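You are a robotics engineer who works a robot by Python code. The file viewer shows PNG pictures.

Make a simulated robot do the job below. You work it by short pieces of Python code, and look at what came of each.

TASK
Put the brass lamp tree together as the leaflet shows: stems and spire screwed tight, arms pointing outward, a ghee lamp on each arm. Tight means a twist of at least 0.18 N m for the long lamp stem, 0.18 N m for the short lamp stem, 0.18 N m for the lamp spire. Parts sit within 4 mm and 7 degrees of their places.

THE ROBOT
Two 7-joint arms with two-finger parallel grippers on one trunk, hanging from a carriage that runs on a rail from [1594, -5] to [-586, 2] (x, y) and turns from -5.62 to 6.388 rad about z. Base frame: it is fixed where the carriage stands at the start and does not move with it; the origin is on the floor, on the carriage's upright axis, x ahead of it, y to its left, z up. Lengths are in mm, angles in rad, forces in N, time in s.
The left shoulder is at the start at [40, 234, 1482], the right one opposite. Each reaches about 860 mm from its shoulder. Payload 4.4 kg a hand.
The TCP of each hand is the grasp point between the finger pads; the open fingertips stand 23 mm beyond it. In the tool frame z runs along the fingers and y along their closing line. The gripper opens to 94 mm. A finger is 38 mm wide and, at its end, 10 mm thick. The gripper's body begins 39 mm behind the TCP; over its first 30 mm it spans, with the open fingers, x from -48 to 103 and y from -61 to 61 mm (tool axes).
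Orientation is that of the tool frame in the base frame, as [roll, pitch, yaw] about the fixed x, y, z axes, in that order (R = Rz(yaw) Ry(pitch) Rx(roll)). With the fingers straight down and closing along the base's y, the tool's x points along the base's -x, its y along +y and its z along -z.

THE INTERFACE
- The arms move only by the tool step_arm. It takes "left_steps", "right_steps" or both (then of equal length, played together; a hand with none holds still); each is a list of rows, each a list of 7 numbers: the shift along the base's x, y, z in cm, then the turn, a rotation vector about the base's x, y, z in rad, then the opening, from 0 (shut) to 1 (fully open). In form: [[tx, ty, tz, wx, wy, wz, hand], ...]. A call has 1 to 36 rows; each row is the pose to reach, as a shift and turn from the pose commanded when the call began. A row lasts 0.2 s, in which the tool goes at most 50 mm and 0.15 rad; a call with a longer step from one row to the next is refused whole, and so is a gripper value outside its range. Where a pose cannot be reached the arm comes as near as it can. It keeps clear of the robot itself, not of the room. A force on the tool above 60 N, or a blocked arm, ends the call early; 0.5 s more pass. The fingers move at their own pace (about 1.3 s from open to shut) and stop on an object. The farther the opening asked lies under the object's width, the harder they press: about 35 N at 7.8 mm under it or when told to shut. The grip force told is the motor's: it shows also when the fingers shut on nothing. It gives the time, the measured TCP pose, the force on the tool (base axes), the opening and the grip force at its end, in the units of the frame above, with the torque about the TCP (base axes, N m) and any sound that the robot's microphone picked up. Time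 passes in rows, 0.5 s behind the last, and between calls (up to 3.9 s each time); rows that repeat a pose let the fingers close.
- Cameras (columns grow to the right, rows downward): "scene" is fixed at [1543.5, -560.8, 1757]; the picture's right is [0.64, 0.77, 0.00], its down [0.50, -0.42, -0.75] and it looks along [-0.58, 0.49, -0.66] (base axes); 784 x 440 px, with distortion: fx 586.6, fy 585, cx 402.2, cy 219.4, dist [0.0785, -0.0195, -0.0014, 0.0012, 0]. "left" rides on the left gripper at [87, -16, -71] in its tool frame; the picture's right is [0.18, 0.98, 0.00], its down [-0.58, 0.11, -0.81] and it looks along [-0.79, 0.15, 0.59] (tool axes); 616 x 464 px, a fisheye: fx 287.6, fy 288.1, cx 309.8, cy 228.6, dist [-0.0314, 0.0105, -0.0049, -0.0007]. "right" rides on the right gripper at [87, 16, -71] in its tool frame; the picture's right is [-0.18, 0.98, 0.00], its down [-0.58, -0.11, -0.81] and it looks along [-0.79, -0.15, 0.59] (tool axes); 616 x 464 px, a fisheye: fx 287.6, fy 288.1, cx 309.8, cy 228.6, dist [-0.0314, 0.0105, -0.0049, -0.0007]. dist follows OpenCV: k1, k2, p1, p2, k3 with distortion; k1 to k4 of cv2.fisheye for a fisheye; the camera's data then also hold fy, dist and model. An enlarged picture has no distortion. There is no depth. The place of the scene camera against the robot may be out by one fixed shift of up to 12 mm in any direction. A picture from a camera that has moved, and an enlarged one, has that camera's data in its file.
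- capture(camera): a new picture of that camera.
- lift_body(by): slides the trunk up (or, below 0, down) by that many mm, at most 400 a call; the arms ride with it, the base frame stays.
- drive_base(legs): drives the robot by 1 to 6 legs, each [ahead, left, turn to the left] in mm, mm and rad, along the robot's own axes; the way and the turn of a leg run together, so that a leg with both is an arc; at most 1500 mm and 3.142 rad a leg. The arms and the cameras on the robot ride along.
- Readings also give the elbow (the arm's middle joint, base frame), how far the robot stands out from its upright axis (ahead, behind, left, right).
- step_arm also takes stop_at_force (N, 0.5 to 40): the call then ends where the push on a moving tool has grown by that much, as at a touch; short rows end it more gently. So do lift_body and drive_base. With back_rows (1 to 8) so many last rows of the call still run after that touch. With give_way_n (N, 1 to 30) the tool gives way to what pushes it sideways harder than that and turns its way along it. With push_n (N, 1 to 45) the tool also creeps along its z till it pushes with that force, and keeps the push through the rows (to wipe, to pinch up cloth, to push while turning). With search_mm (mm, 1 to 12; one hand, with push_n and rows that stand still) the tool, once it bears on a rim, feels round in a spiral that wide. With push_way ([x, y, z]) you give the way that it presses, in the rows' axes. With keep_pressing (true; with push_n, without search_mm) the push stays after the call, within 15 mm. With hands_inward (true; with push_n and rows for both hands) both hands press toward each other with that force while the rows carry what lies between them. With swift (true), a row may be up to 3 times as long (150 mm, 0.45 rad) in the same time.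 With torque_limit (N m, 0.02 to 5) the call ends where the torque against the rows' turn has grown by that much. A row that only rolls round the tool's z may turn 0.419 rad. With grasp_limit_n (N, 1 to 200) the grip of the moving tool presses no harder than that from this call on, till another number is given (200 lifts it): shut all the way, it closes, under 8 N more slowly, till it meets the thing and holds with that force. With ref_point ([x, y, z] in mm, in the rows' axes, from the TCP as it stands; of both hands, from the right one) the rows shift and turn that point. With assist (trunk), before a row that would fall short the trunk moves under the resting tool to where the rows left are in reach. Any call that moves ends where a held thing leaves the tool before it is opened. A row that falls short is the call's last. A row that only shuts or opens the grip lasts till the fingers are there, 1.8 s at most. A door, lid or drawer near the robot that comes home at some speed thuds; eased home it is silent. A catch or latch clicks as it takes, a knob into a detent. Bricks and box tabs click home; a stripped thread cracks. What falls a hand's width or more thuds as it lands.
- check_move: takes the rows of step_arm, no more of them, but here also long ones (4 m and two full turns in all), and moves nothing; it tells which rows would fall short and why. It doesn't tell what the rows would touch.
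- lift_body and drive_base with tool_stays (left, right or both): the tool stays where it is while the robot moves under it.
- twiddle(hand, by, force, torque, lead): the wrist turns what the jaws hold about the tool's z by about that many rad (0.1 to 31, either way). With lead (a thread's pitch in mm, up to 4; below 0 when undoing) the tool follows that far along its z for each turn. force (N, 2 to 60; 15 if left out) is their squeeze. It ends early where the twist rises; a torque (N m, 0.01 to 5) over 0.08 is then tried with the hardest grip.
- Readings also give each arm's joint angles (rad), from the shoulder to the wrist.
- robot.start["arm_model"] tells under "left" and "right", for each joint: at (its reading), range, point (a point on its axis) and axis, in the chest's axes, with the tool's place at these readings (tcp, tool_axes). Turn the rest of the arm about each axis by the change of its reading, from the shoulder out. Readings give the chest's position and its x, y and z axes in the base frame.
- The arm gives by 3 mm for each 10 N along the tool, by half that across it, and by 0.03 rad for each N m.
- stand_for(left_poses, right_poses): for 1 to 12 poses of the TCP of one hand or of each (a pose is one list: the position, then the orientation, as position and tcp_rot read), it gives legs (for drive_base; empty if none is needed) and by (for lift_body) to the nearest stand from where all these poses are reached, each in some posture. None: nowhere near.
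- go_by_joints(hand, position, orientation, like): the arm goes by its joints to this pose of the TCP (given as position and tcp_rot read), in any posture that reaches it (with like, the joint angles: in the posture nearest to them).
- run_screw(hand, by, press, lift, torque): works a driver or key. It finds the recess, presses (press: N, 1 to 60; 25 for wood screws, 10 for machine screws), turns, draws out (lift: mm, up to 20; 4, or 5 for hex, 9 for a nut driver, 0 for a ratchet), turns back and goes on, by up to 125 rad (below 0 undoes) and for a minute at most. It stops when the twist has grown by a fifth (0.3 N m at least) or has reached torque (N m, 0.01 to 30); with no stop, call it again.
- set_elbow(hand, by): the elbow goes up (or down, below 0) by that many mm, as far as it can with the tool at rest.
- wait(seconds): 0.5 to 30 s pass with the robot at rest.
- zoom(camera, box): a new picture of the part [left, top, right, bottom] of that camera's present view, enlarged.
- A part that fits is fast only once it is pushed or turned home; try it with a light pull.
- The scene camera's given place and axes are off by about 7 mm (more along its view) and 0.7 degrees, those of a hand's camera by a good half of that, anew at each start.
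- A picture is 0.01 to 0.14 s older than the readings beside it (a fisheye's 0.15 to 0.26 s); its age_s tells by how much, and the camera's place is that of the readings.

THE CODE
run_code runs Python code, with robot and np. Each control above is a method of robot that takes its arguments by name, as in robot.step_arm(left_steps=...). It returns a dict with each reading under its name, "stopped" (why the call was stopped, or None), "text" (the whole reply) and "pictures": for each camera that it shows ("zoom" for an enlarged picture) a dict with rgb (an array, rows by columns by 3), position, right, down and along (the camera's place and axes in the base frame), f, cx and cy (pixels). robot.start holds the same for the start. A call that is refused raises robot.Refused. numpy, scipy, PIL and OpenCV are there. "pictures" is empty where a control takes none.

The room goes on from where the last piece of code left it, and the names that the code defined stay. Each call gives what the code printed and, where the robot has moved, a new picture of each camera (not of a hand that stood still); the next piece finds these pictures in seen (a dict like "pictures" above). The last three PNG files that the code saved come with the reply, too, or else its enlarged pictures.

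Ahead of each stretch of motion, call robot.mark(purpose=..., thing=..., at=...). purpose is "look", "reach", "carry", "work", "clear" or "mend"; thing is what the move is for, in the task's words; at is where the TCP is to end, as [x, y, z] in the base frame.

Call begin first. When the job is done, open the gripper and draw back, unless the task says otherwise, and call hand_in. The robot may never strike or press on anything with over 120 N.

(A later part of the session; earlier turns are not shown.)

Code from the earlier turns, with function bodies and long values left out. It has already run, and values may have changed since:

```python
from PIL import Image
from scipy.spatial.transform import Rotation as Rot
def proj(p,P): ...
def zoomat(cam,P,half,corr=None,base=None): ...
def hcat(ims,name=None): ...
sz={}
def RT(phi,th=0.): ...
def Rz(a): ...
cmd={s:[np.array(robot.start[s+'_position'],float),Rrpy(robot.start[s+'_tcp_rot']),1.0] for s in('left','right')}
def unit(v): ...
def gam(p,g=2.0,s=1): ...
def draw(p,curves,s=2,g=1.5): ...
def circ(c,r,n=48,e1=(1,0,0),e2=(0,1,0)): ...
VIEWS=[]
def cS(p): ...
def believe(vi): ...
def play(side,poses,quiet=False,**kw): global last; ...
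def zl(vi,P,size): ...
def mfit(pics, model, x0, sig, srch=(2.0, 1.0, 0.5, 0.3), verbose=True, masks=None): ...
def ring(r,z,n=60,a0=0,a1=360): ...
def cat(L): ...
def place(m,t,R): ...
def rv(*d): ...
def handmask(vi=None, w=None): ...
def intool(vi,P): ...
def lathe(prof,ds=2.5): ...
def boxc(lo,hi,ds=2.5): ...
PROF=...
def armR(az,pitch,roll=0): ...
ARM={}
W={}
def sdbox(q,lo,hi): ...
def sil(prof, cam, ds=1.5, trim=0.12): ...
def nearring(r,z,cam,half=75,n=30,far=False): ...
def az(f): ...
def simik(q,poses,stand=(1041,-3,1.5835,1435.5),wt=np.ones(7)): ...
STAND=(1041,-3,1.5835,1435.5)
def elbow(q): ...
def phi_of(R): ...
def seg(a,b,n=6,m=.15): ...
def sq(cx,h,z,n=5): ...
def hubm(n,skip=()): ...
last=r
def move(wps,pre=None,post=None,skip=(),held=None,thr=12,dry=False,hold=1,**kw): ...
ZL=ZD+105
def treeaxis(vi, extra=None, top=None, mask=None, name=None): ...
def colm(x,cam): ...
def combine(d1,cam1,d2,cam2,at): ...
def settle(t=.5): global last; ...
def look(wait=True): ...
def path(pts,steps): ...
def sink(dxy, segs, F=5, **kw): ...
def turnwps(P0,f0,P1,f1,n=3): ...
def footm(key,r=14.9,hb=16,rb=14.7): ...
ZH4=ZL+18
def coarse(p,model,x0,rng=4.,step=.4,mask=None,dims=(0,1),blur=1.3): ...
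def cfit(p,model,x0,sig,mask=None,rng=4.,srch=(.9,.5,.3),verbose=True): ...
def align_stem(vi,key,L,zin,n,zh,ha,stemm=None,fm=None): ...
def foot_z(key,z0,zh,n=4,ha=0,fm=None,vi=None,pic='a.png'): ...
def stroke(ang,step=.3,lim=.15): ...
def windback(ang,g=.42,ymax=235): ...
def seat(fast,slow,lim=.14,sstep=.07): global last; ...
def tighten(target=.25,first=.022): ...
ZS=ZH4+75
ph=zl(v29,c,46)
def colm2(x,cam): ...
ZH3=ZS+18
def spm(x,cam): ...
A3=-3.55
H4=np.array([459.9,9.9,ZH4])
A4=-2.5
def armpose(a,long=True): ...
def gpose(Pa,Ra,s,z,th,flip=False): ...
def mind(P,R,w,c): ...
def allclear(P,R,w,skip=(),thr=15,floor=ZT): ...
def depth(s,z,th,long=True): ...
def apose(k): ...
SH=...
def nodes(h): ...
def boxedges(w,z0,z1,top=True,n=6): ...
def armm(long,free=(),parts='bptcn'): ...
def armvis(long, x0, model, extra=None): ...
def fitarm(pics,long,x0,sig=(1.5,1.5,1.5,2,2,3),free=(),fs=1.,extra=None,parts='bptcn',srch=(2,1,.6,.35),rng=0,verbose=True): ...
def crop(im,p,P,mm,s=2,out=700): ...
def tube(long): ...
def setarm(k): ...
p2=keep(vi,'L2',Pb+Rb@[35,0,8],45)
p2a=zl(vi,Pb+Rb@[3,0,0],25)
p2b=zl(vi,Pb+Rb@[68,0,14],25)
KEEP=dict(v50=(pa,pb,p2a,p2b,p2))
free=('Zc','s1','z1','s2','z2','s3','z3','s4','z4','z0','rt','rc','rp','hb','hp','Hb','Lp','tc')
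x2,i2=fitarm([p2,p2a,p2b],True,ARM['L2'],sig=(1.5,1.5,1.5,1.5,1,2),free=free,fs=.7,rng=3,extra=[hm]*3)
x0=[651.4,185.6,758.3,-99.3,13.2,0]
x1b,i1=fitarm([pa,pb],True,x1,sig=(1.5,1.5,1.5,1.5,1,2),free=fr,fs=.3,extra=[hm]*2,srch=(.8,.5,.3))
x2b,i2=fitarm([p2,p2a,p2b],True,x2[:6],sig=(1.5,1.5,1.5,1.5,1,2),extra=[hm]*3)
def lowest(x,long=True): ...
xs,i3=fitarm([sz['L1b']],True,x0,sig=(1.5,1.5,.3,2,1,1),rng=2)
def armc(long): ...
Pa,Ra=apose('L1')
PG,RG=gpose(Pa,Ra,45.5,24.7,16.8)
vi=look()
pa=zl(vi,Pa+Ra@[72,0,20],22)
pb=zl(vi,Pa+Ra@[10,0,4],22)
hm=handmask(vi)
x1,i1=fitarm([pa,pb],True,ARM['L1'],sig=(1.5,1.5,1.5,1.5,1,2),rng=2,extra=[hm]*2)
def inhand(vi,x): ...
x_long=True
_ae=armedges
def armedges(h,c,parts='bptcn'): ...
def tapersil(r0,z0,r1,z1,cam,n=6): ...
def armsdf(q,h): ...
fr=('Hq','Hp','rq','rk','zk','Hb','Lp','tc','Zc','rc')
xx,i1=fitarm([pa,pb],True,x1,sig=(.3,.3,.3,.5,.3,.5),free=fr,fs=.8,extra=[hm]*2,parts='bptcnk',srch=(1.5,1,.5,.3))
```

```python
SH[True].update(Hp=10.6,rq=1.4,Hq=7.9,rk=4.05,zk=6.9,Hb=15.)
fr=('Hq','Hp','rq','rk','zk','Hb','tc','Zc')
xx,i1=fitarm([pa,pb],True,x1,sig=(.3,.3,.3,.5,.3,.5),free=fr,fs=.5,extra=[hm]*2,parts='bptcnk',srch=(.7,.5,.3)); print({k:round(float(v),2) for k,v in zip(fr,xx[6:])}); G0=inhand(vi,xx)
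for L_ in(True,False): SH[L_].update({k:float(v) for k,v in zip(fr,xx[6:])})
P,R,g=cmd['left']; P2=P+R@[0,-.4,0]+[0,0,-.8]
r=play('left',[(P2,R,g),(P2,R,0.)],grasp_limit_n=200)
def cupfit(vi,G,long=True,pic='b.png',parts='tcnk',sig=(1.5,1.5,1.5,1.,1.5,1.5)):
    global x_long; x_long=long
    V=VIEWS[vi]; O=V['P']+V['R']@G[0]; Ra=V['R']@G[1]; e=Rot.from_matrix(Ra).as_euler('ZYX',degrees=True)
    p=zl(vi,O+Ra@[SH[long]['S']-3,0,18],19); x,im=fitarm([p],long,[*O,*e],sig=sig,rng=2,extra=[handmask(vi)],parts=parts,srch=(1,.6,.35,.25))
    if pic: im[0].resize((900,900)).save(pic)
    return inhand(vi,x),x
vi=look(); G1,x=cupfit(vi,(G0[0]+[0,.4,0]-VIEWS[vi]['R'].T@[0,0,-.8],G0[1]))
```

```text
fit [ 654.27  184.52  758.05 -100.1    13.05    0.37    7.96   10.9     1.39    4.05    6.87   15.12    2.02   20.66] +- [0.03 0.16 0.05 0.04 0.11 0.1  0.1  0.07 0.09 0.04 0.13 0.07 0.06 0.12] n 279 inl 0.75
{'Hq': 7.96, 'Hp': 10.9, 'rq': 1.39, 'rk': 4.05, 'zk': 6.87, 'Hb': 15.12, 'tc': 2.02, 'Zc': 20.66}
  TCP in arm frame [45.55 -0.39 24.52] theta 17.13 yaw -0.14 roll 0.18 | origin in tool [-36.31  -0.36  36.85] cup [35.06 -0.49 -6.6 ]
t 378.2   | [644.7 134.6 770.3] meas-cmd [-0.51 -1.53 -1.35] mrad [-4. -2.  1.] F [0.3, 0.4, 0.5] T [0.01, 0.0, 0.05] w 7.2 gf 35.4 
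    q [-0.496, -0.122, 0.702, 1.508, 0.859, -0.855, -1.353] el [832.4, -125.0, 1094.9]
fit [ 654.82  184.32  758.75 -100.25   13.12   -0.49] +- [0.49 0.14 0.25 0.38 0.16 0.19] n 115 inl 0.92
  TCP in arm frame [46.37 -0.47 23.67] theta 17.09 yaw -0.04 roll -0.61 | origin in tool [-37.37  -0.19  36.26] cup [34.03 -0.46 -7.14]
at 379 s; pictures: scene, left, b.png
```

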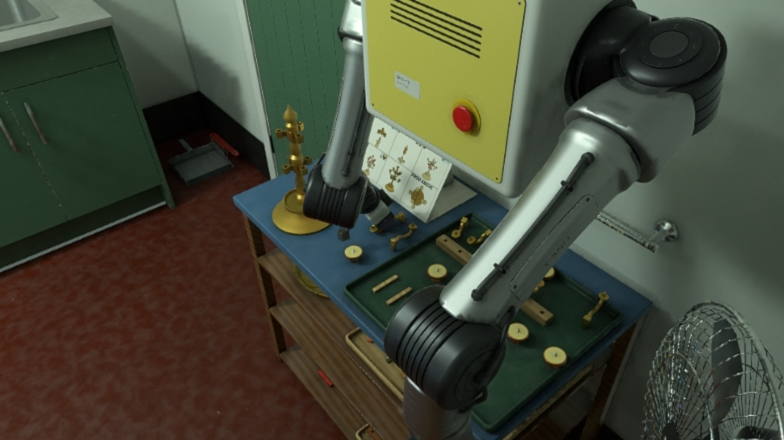

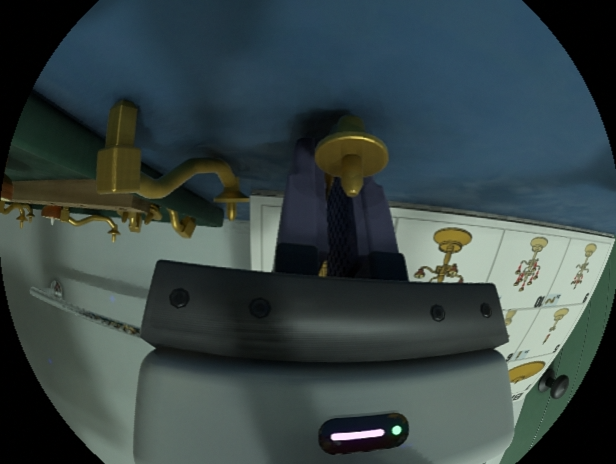

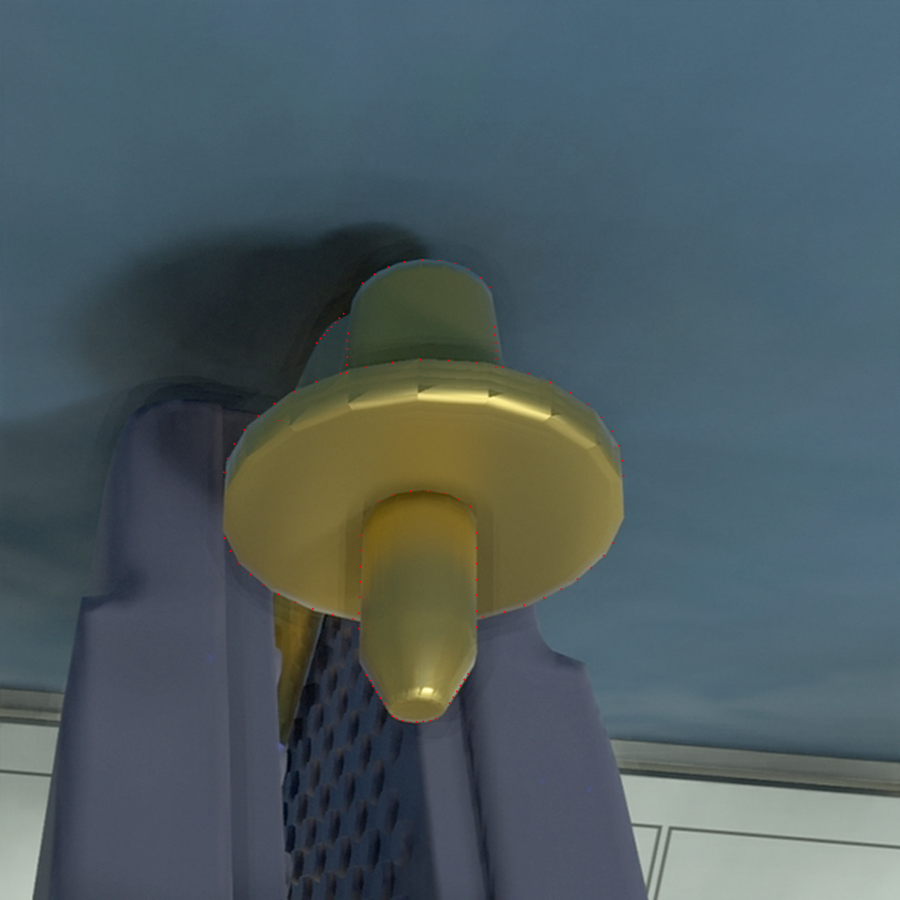

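```python
def toolat(O,Ra,G): R=Ra@G[1].T; return O-R@G[0],R
def heldc(G,long=True): return armc(long)@G[1].T+G[0]
G=(G0[0]*0+G1[0],G0[1]); G=(G1[0],Rot.from_matrix(np.array([G0[1],G1[1]])).mean().as_matrix())
a=A4+270; O,Ra=armpose(a); PH,RH=toolat(O+[0,0,23],Ra,G); print(PH,phi_of(RH))
P0,R0,_=cmd['left']; Wbak=W.pop('L1',None)
wps=[dict(P=P0+[0,0,45],R=R0,v=22,b=20),dict(P=[600,-100,925],R=RT(-96,21),b=70),dict(P=PH+50*az(a)+[12,0,3],R=RH,b=30),dict(P=PH,v=14)]
ps=move(wps,dry=True,held=heldc(G),thr=20)
qs=simik(last['left_joint angles'],ps,STAND); print(qs[::4]); print(np.array([elbow(q) for q in qs])[::4])
```

```text
[456.18 -67.39 956.96] -92.52276204622179
  clearances: [('hub4', 'held', 5.7, 16), ('floor', 'held', 8.5, 0), ('floor', 'finger', 9.6, 0), ('ss', 'held', 12.0, 16), ('lamp1', 'cam', 13.5, 0), ('hub3', 'box', 13.9, 16)] rows 17
[[-0.51 -0.13  0.7   1.55  0.85 -0.87 -1.33]
 [-0.71 -0.17  0.77  1.82  0.88 -1.   -1.25]
 [-0.98 -0.18  0.92  1.9   1.1  -1.06 -1.33]
 [-1.01  0.08  1.06  1.72  1.22 -1.17 -1.25]
 [-0.96  0.14  1.04  1.74  1.16 -1.19 -1.15]]
[[ 835.99 -126.21 1096.93]
 [ 851.93 -190.29 1137.53]
 [ 852.02 -264.64 1212.13]
 [ 754.37 -273.03 1225.2 ]
 [ 730.1  -257.89 1211.47]]
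at 379 s; pictures: scene
```

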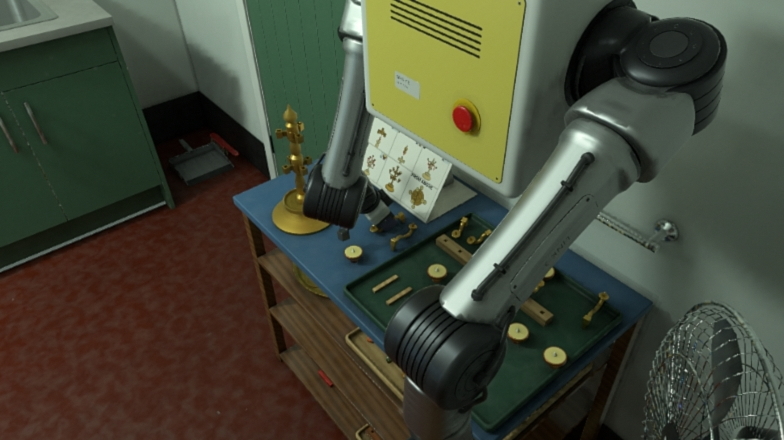

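```python
robot.mark(purpose='carry',thing='long lamp arm',at=[float(v) for v in (PH-[0,0,23]).round()])
r=move(wps,held=heldc(G),thr=10)
vi=look(); G2,x=cupfit(vi,G)
ps_=zoomat('scene',O+[0,-10,8],36,cS); gam(ps_,1.5,2).save('a.png')
ph=zl(vi,H4+[0,0,-20],70); gam(ph,1.5,1.5).save('c.png')
```

```text
clearances: [('hub4', 'held', 5.7, 16), ('floor', 'held', 8.5, 0), ('floor', 'finger', 9.6, 0)] rows 17
t 382.4   | [456.2 -68.4 955.4] meas-cmd [ 0.02 -1.01 -1.56] mrad [-6. -2. -1.] F [0.2, -0.5, -1.1] T [0.01, 0.03, -0.02] w 7.1 gf 34.7 
    q [-0.859, 0.093, 1.133, 1.73, 1.084, -1.302, -1.208] el [745.5, -239.1, 1184.0]
fit [459.17 -23.06 931.56 -92.66  -0.12  -0.26] +- [0.54 0.12 0.26 0.4  0.17 0.15] n 115 inl 0.94
  TCP in arm frame [46.42 -0.52 23.7 ] theta 17.04 yaw 0.06 roll -0.66 | origin in tool [-37.44  -0.3   36.26] cup [34.   -0.45 -7.07]
Traceback (most recent call last):
  File "code130", line 5, in <module>
    ph=zl(vi,H4+[0,0,-20],70); gam(ph,1.5,1.5).save('c.png')
                               ~~~^^^^^^^^^^^^
  File "code20", line 15, in gam
    im=Image.fromarray((255*(p['rgb']/255.)**(1/g)).astype(np.uint8)); return im.resize((im.width*s,im.height*s),Image.LANCZOS) if s!=1 else im
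                                                                              ~~~~~~~~~^^^^^^^^^^^^^^^^^^^^^^^^^^^^^^^^^^^^^^^^
TypeError: 'float' object cannot be interpreted as an integer
at 383 s; pictures: scene, left, b.png, a.png
```

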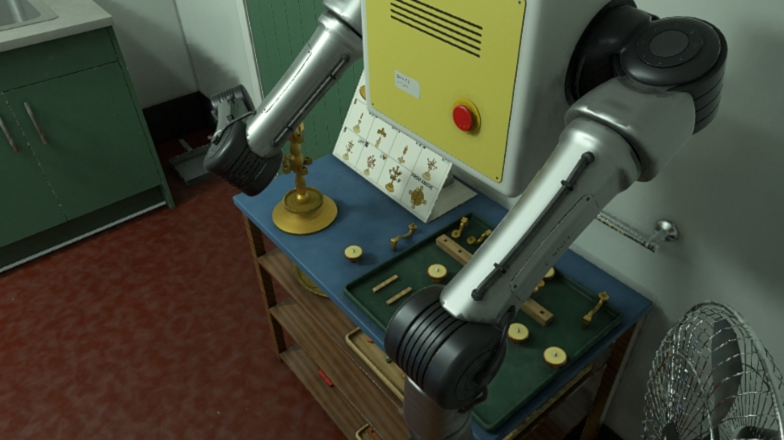

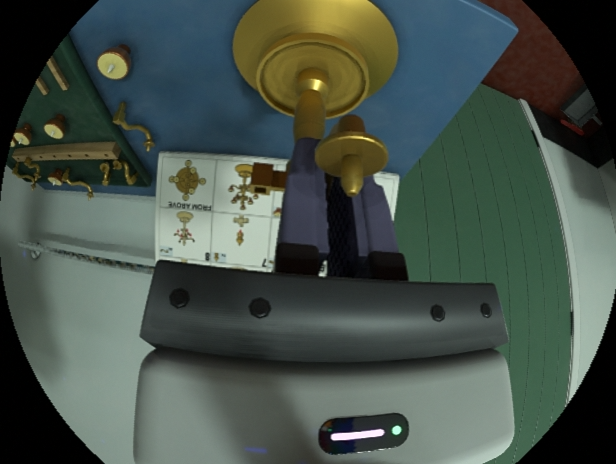

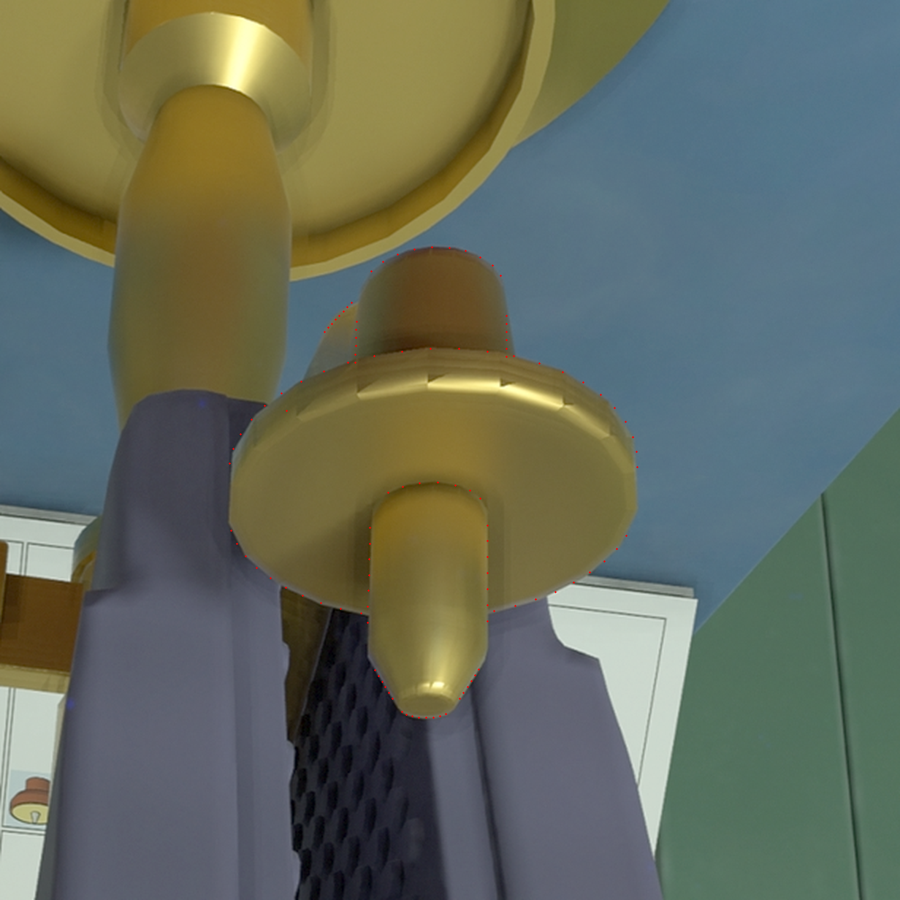

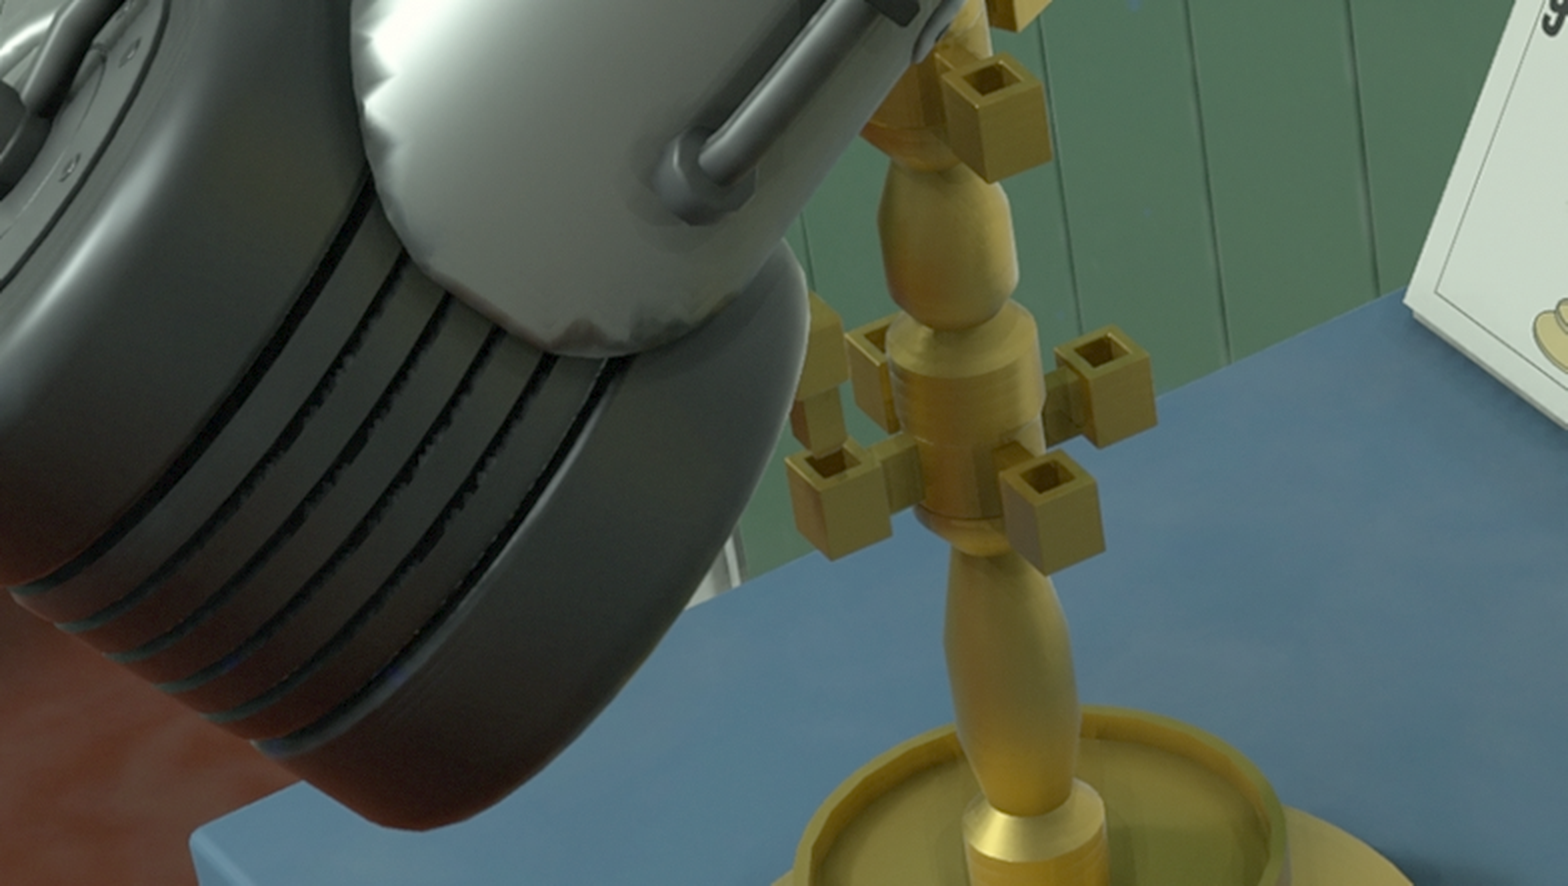

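```python
ph=zl(vi,H4+[22,0,-12],24); pt=zl(vi,[460,10,830],75)
hcat([gam(ph,1.5,1),gam(pt,1.5,1),gam(ps_,1.5,1).crop((370,130,510,300)).resize((507,616),Image.LANCZOS)]).save('a.png')
```

```text
at 383 s; pictures: a.png
```

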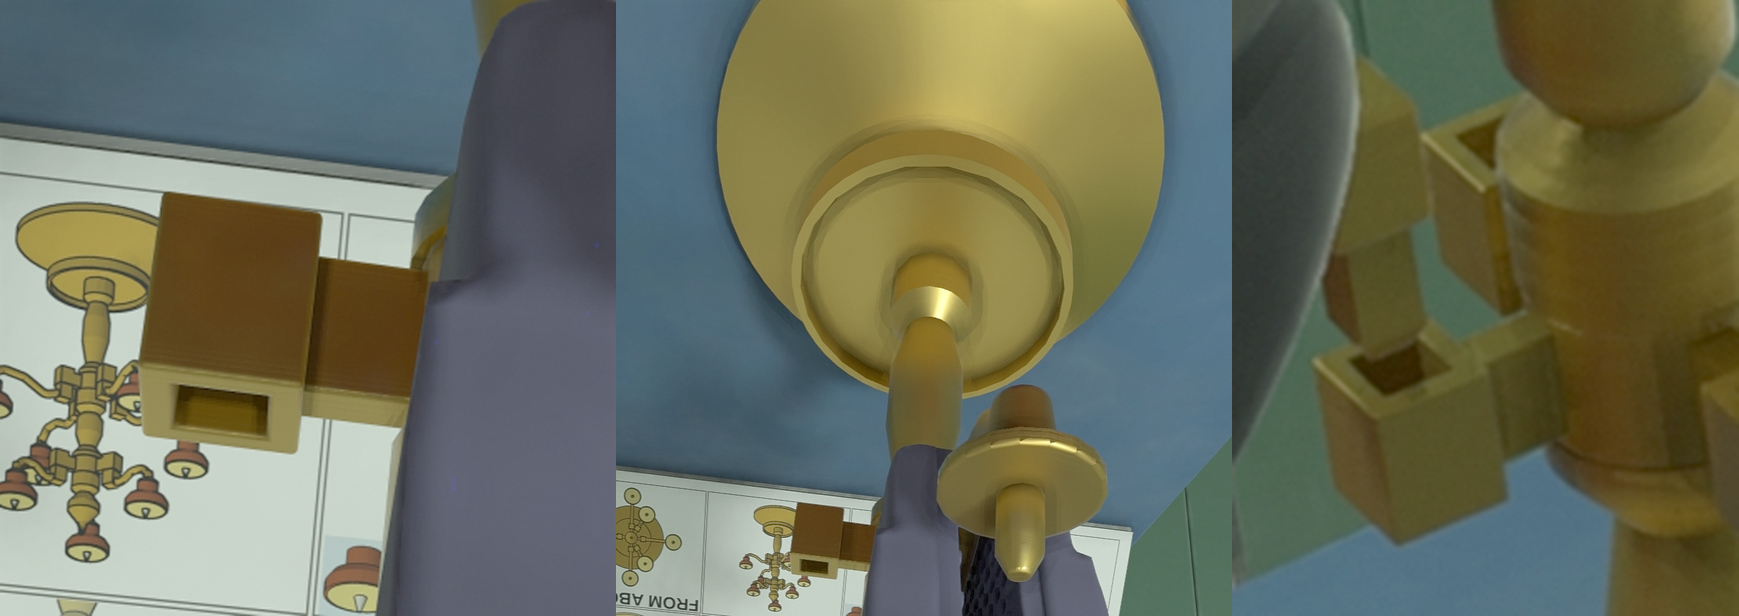

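```python
ZB=787.3  # long stem's foot
def prof_sdf(q,prof):
    pr=np.array(prof); r=np.hypot(q[:,0],q[:,1]); z=q[:,2]; rr=np.interp(z,pr[:,1]+np.arange(len(pr))*1e-6,pr[:,0]); return np.maximum(r-rr,np.maximum(pr[0,1]-z,z-pr[-1,1]))
COL=[(r,z+ZB-ZH4) for r,z in PROF['ls'][:8]]+[(13.95,ZL-ZH4),(13.95,0)]+[(r,z) for r,z in PROF['ss'][:8]]+[(13.95,ZS-ZH4),(13.95,ZH3-ZH4)]+[(r,z+ZH3-ZH4) for r,z in PROF['spire'][:7]]
DA3=A3-A4; PUT={}   # installed arms: (long,k)->True
def sockets(): return [(True,k,90.*k,0.) for k in range(4)]+[(False,k,120.*k+DA3,ZH3-ZH4) for k in range(3)]
def treesdf(q):
    d=[prof_sdf(q,COL),prof_sdf(q,[(84.7,740.3-ZH4),(84.7,748.6-ZH4),(20,772-ZH4),(20,783-ZH4)]),prof_sdf(q,[(51.9,783.5-ZH4),(51.9,ZB-ZH4)])]
    r=np.hypot(q[:,0],q[:,1]); d.append(sdbox(np.c_[r,0*r,q[:,2]],[48,-1,783.5-ZH4],[51.9,1,794.5-ZH4]))
    for lg,k,a,z in sockets():
        u=(q-[0,0,z])@Rz(np.radians(a)); d+=[sdbox(u,[23.85,-7.15,-18],[38.15,7.15,0]),sdbox(u,[13,-3,-16],[24,3,-2])]
        if (lg,k) in PUT:
            d.append(armsdf(u-[31,0,0],SH[lg]))
            if PUT[(lg,k)]=='lamp': d.append(prof_sdf(u-[31+SH[lg]['S'],0,SH[lg]['Zc']],[(10,0),(10,10),(16,14),(22,23),(22,30)]))
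    return np.min(d,0)
def treeedges(c,parts):
    L=[]
    if 'b' in parts: L+=[nearring(84.7,748.6-ZH4,c,110,100,far=True),ring(51.9,794.5-ZH4,100)]
    if 's' in parts:
        cs=c-[0,0,ZB-ZH4]; pr=PROF['ls']; L.append(place(cat([sil(pr[0:2],cs),sil(pr[2:5],cs,3),nearring(14.9,16,cs,100,30),sil(pr[6:8],cs)]),[0,0,ZB-ZH4],np.eye(3)))
        pr=PROF['ss']; L.append(cat([sil(pr[0:2],c),sil(pr[3:5],c),nearring(14.9,16,c,100,30)]))
    for lg,k,a,z in sockets():
        if ('4' if lg else '3') in parts:
            E=[place(boxedges(7.1,-18,0,True,5),[31,0,0],np.eye(3)),sq(31,4.4,0)]
            L.append(place(cat(E),[0,0,z],Rz(np.radians(a))))
    if '4' in parts: L.append(sil([(13.95,-18),(13.95,0)],c))
    if '3' in parts: L.append(sil([(13.95,ZS-ZH4),(13.95,ZH3-ZH4)],c))
    return cat(L)
def treeR(x): return rv(x[3],x[4],0)@Rz(np.radians(x[5]))
def treem(parts):
    def m(x,cam): R=treeR(x); return place(treeedges(R.T@(cam-x[:3]),parts),x[:3],R)
    return m
def visible(P,cam,sdfs,tol=-.4,far=260):
    u=cam-P; dist=np.linalg.norm(u,axis=1); u=u/dist[:,None]; ok=np.ones(len(P),bool)
    for t in np.r_[np.arange(1.5,30,1.5),np.arange(30,far,3.)]:
        i=np.where(ok&(t<dist-8))[0]
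        if len(i)==0: break
        for f,tl_ in sdfs: ok[i]&=f(P[i]+u[i]*t)>(tol if tl_ is None else tl_)
    return ok
def tsdf(x): R=treeR(x); return lambda P: treesdf((P-x[:3])@R)
def asdf(x,long): R=armR(*x[3:6]); return lambda P: armsdf((P-x[:3])@R,SH[long])
def vismask(model,x0,sdfs,extra=None):
    cache={}
    def f(P,p):
        if id(p) not in cache: cache[id(p)]=visible(model(np.array(x0,float),p['position'])[0],p['position'],sdfs)
        return cache[id(p)]&(extra(P,p) if extra else True)
    return f
def fittree(pics,x0,parts,sig,occ=(),extra=None,rng=3,srch=(1.5,.9,.5,.3),verbose=True):
    m=treem(parts); x=np.array(x0,float)
    if rng: x=coarse(pics[0],m,x,rng,mask=vismask(m,x,[(tsdf(x),None)]+list(occ),extra))
    mk=vismask(m,x,[(tsdf(x),None)]+list(occ),extra); x=mfit(pics,m,x,sig,srch=srch,masks=[mk]*len(pics),verbose=verbose); ims=[]
    for p in pics: Pp=m(x,p['position'])[0]; ims.append(draw(p,[Pp[mk(Pp,p)]],2))
    return x,ims
def sockat(xt,long,k):
    lg,k,a,z=[s for s in sockets() if s[0]==long and s[1]==k][0]; R=treeR(xt)@Rz(np.radians(a)); return xt[:3]+R@[31,0,z],R
def offs(xt,xa,long,k):
    O,R=sockat(xt,long,k); Ra=armR(*xa[3:6]); tip=xa[:3]+Ra@[0,0,-17.3]; d=R.T@(tip-O); e=Rot.from_matrix(R.T@Ra).as_euler('ZYX',degrees=True)
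    print('  peg tip - socket (radial, sideways, height)',d.round(2),'yaw/pitch/roll',e.round(2)); return d,e
XT=np.array([*H4,0,0,A4]); xa=x
xt,it=fittree([pt,ph],XT,'bs4',[2,2,2,.5,.5,.3],occ=[(asdf(xa,True),1.)],extra=handmask(vi)); dh,eh=offs(xt,xa,True,3)
def rightof(u0): return lambda P,p: proj(p,P)[:,0]>u0
xs,is_=fittree([ps_],XT,'s43',[1,1,.05,.05,.05,1],extra=rightof(392),rng=1.5)
xas,ia=fitarm([ps_],True,xa,sig=(1,1,.5,.2,.2,.2),parts='bp',extra=[lambda P,p: proj(p,P)[:,0]>np.interp(proj(p,P)[:,1],[150,170,200,230],[407,405,399,390])],rng=2.5,srch=(1,.6,.35)); ds,es=offs(xs,xas,True,3)
hcat([it[0].resize((700,700)),it[1].resize((600,600)),ia[0].crop((760,270,900,500)).resize((420,690),Image.LANCZOS)]).save('a.png')
```

```text
fit [458.92  10.65 910.19  -0.4   -0.2   -2.65] +- [0.03 0.16 0.09 0.06 0.02 0.18] n 359 inl 0.8
  peg tip - socket (radial, sideways, height) [2.73 1.75 3.84] yaw/pitch/roll [-0.01  0.28 -0.48]
fit [459.76  10.23 910.3   -0.01   0.01  -2.74] +- [0.11 0.07 0.05 0.04 0.04 0.11] n 515 inl 0.61
fit [458.31 -22.74 931.55 -92.66  -0.1   -0.26] +- [0.55 0.3  0.41 0.2  0.2  0.2 ] n 45 inl 0.67
  peg tip - socket (radial, sideways, height) [2.03 0.05 3.94] yaw/pitch/roll [ 0.08 -0.09 -0.25]
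at 383 s; pictures: a.png
```

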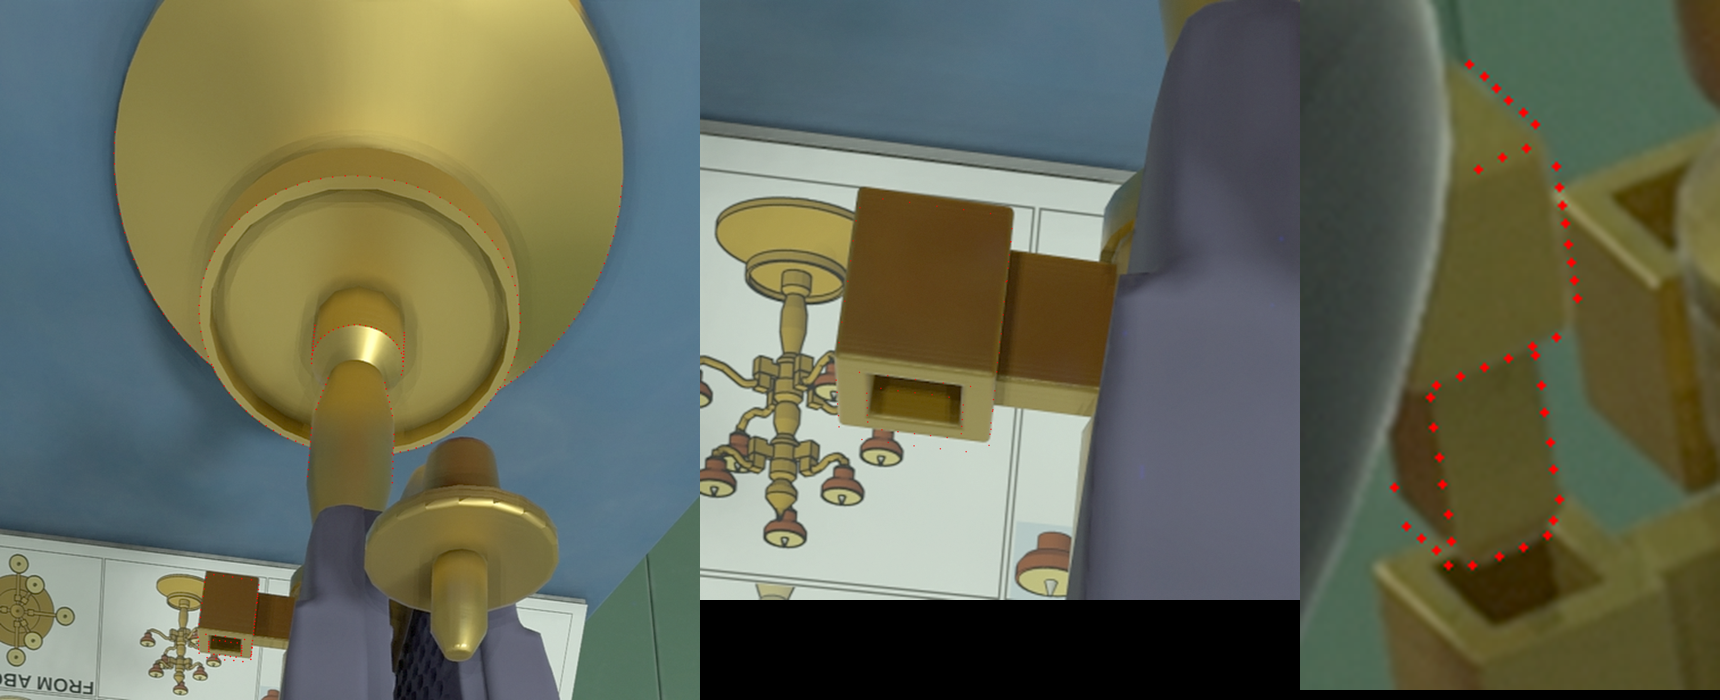

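```python
def sockm(x,cam):
    # x: hub pose (6) + outer half width radial, tangential, hole half, depth, radius
    R=treeR(x); a,b,hh,D,rr=x[6:]; c=[(-a,-b),(a,-b),(a,b),(-a,b)]
    E=[seg((rr+c[i][0],c[i][1],-D),(rr+c[i][0],c[i][1],0),10) for i in range(4)]+[seg((rr+c[i][0],c[i][1],z),(rr+c[(i+1)%4][0],c[(i+1)%4][1],z),10) for i in range(4) for z in(0,-D)]+[sq(rr,hh,0,7)]
    return place(cat(E),x[:3],R)
x0=np.r_[xt,7.1,7.1,4.4,18,31]; mk=vismask(sockm,x0,[(tsdf(xt),None)],handmask(vi))
xk=mfit([ph],sockm,x0,[1,1,1,.1,.1,.2,.15,.15,.2,.3,.01],masks=[mk],srch=(1.5,1,.5,.3))
Pp=sockm(xk,0)[0]; im1=draw(ph,[Pp[mk(Pp,ph)]],2).crop((200,300,900,1000))
Pp=treem('4')(xs,ps_['position'])[0]; ok=visible(Pp,ps_['position'],[(tsdf(xs),None)])
im2=draw(ps_,[Pp[ok]],4).crop((1500,560,2400,1200))
hcat([im1,im2]).save('a.png')
```

```text
fit [458.94   9.72 910.68  -0.43  -0.2   -2.77   7.19   7.07   4.29  18.95  31.  ] +- [0.08 0.81 0.4  0.1  0.08 0.14 0.04 0.09 0.05 0.11 0.01] n 112 inl 0.78
at 383 s; pictures: a.png
```

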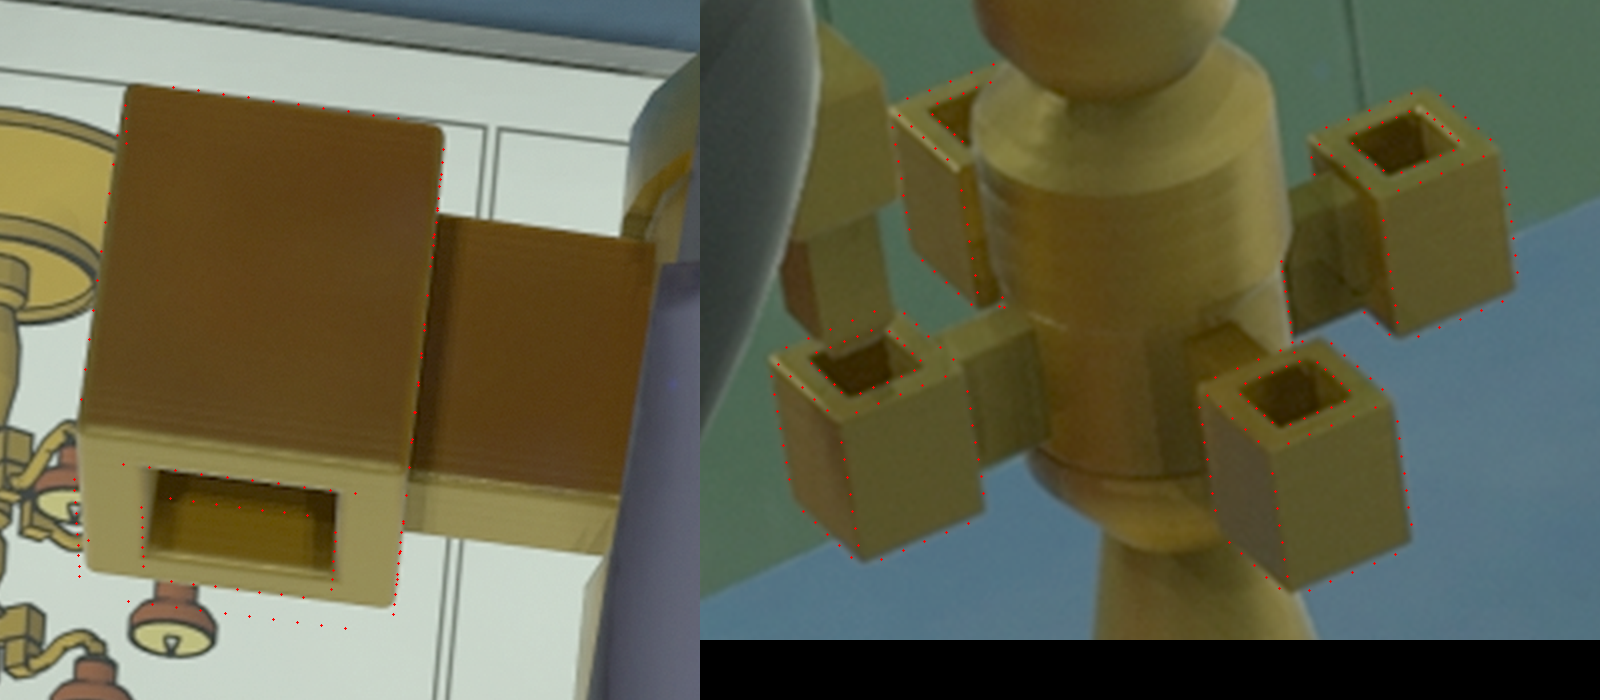

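```python
for dz,D in((-1.2,17),(-1.,16.5),(-1.5,16.5)):
    x0=np.r_[xt,7.1,7.1,4.4,D,31]; x0[2]+=dz; mk=vismask(sockm,x0,[(tsdf(np.r_[x0[:3],xt[3:]]),-1.2)],handmask(vi))
    xk=mfit([ph],sockm,x0,[1,1,1,.1,.1,.2,.15,.15,.2,.5,.01],masks=[mk],srch=(.8,.5,.3))
Pp=sockm(xk,0)[0]; im1=draw(ph,[Pp[mk(Pp,ph)]],2).crop((200,300,900,1000))
xb,it=fittree([pt],xt,'bs',[2,2,2,.5,.5,.01],occ=[(asdf(xa,True),1.)],extra=handmask(vi))
hcat([im1,it[0].crop((150,0,1150,1000))]).save('a.png'); print(ph['position'])
```

```text
fit [458.98   9.91 909.12  -0.38  -0.21  -2.82   7.22   7.42   4.17  17.35  31.  ] +- [0.08 0.83 0.41 0.1  0.08 0.13 0.04 0.07 0.04 0.11 0.01] n 131 inl 0.91
fit [459.01  10.18 909.01  -0.37  -0.18  -2.79   7.23   7.4    4.18  15.68  31.  ] +- [0.08 0.84 0.42 0.1  0.08 0.13 0.04 0.07 0.04 0.12 0.01] n 131 inl 0.89
fit [458.98   9.87 909.14  -0.38  -0.21  -2.82   7.21   7.43   4.17  17.33  31.  ] +- [0.08 0.83 0.41 0.1  0.08 0.13 0.04 0.07 0.04 0.11 0.01] n 131 inl 0.91
fit [459.24  10.67 910.02  -0.34  -0.09  -2.65] +- [0.12 0.16 0.17 0.1  0.05 0.01] n 224 inl 0.89
[ 473.26 -169.78  997.39]
at 383 s; pictures: a.png
```

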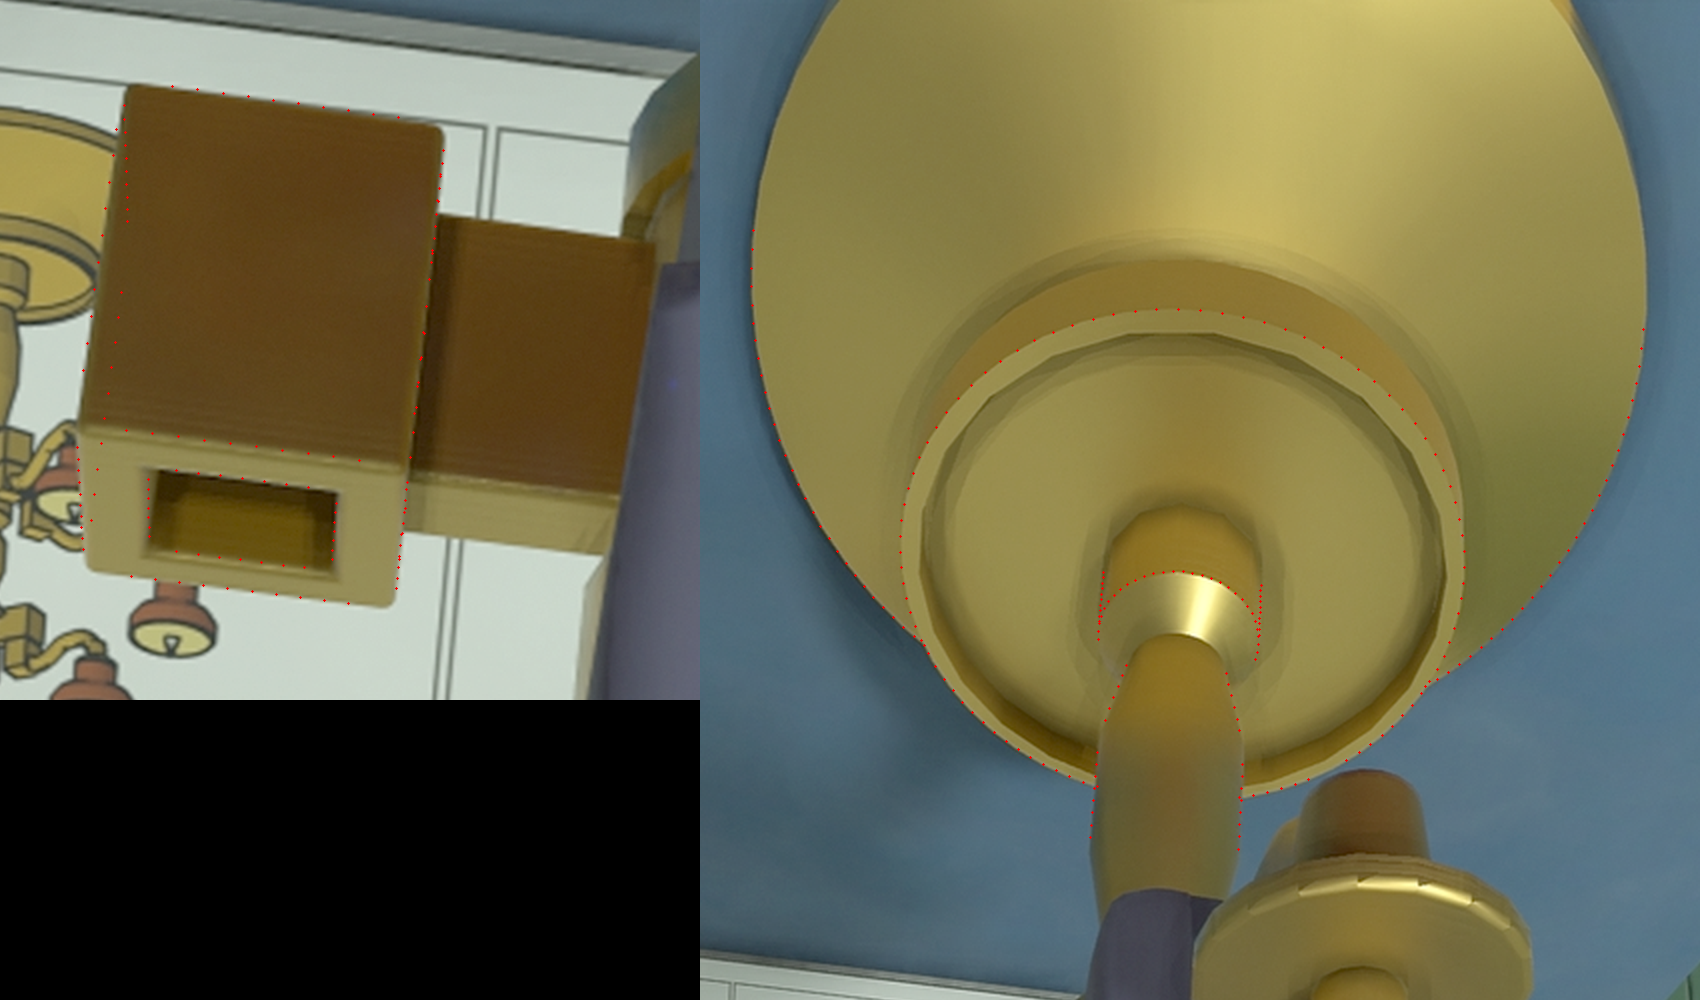

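```python
O_,Rs=sockat(xt,True,3); d=Rs@[-2.7,-1.6,0]
r=sink([d[0],d[1],-1.5],[(2,1.5),(4,.8),(17,1.5)],F=6)
vi=look(); print(last['left_force'],last['left_torque']); G3,x=cupfit(vi,G2,pic=None)
ps_=zoomat('scene',O+[0,-10,8],36,cS); gam(ps_,1.5,2).crop((600,200,1300,700)).save('a.png')
```

```text
t 385.7 STOP: stopped in row 11 (left hand): the force on the tool changed by as much as was asked; the commanded pose now lies on the row's line, as far along as the tool got | [455.7 -65.7 947.5] meas-cmd [0.1  0.62 0.06] mrad [-9. -4. -2.] F [1.1, -1.7, -0.7] T [-0.08, -0.04, -0.07] w 7.1 gf 35.0 
    q [-0.848, 0.101, 1.121, 1.709, 1.075, -1.293, -1.211] el [743.1, -234.5, 1179.2]
    went -7.4
[1.5, -1.6, -1.4] [-0.08, -0.07, -0.05]
fit [459.14 -19.93 924.4  -93.07  -0.24   0.21] +- [0.5  0.12 0.26 0.37 0.17 0.15] n 115 inl 0.96
  TCP in arm frame [46.37 -0.55 23.67] theta 16.97 yaw 0.37 roll -0.27 | origin in tool [-37.44  -0.74  36.17] cup [34.05 -0.31 -7.07]
at 386 s; pictures: scene, left, a.png
```

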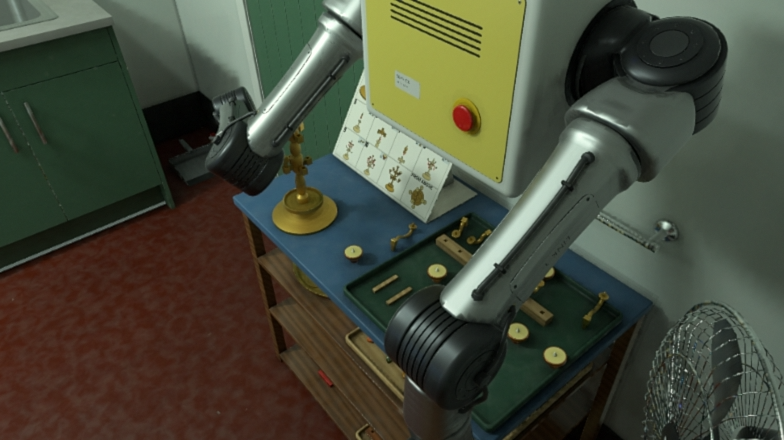

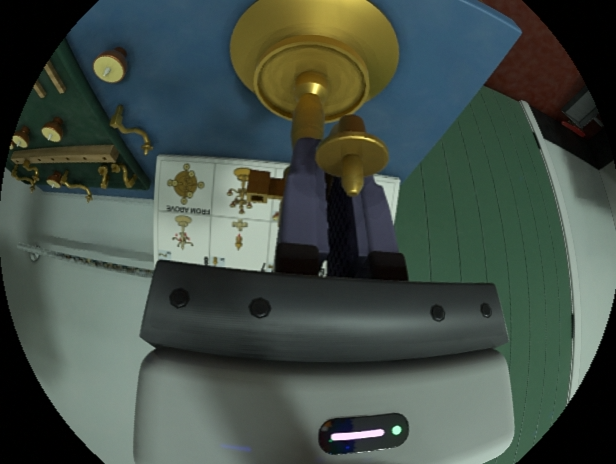

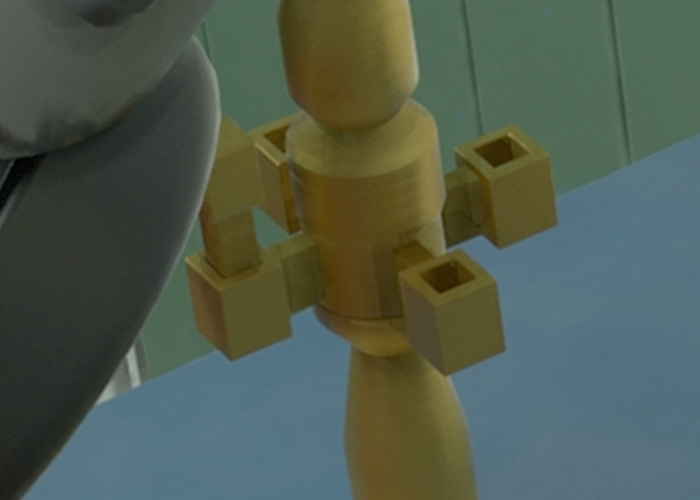

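```python
r=sink([.4,-.3,-.6],[(16.5,1.3)],F=12)
vi=look(); print(last['left_force'],last['left_torque']); G3,x=cupfit(vi,G2,pic=None)
ps_=zoomat('scene',O+[0,-10,8],36,cS); gam(ps_,1.5,2).crop((600,200,1300,700)).save('a.png')
```

```text
t 389.2   | [454.7 -65.2 933. ] meas-cmd [-0.4  -0.28  0.54] mrad [ 0. -4. -5.] F [2.0, 0.0, 6.0] T [0.2, -0.05, -0.09] w 7.1 gf 35.1 
    q [-0.831, 0.101, 1.107, 1.667, 1.075, -1.265, -1.241] el [739.6, -229.6, 1179.6]
    went -14.5
[1.2, -1.5, 4.6] [0.17, -0.09, -0.09]
fit [458.18 -19.35 910.58 -93.34   0.26   0.23] +- [0.54 0.12 0.26 0.4  0.17 0.15] n 115 inl 0.93
  TCP in arm frame [46.39 -0.61 23.71] theta 17.02 yaw 0.53 roll -0.24 | origin in tool [-37.41  -0.94  36.25] cup [34.04 -0.28 -7.06]
at 390 s; pictures: scene, left, a.png
```

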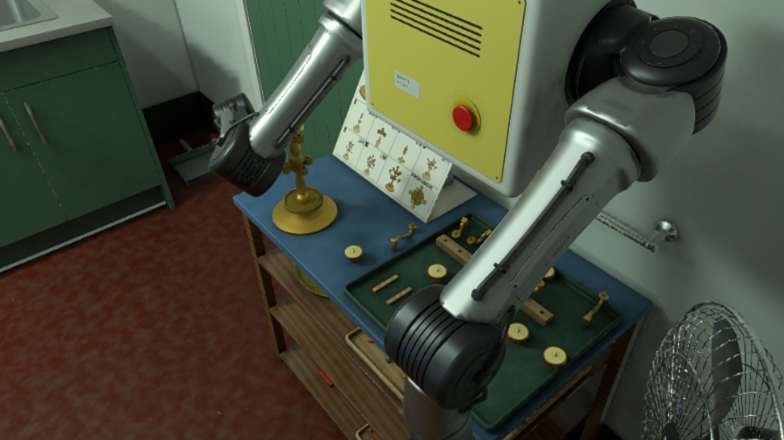

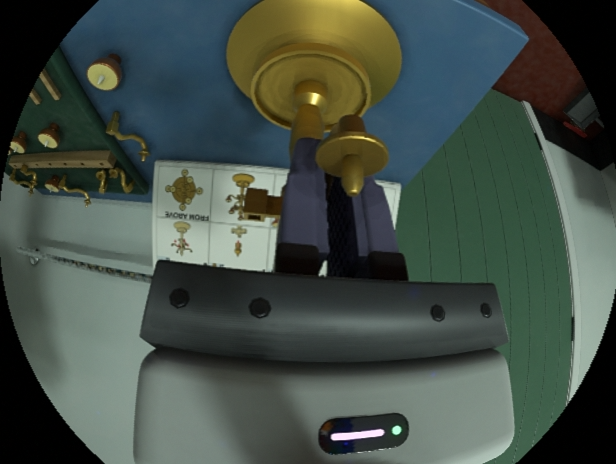

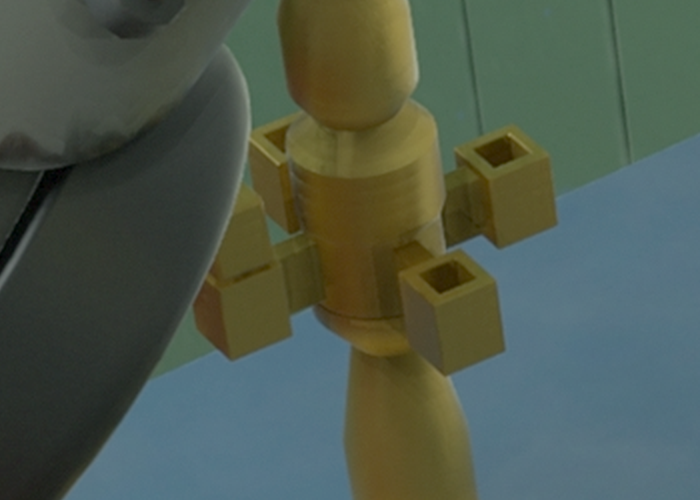

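```python
r=sink([.2,-.1,0],[(2.5,.8)],F=10)
vi=look(); print(last['left_force'],last['left_torque']); G3,x=cupfit(vi,G2,pic=None)
ps_=zoomat('scene',O+[0,-10,8],36,cS); gam(ps_,1.5,4).crop((1400,600,2000,1150)).save('a.png'); print(r['text'][-300:])
```

```text
t 390.9   | [454.5 -65.5 932.5] meas-cmd [-0.8  -0.48  2.54] mrad [ 6. -2. -5.] F [3.2, -1.7, 13.1] T [0.39, -0.07, -0.09] w 7.2 gf 35.2 
    q [-0.829, 0.099, 1.108, 1.663, 1.082, -1.26, -1.25] el [742.4, -232.6, 1176.2]
    went -0.5
[3.4, -2.1, 11.9] [0.34, -0.01, -0.11]
fit [458.49 -19.73 910.03 -93.18   0.88   0.49] +- [0.68 0.12 0.27 0.5  0.18 0.15] n 115 inl 0.92
  TCP in arm frame [46.31 -0.31 23.76] theta 16.73 yaw 0.41 roll 0.16 | origin in tool [-37.51  -0.7   36.08] cup [34.16 -0.07 -6.86]
rn about the tool's z of: [1.92, -5.76]
trunk travel left (down, up): [-573.0, 197.0]
robot x, y, heading: [1043.0, -6.7, 1.581]
stands out: [274.0, 346.0, 642.0, 292.0]
chest position: [1040.8, -2.7, 1436.7]
chest axes: [[-0.0128, 0.9999, -0.0004], [-0.9999, -0.0128, 0.0003], [0.0003, 0.0004, 1.0]]
at 391 s; pictures: scene, a.png
```

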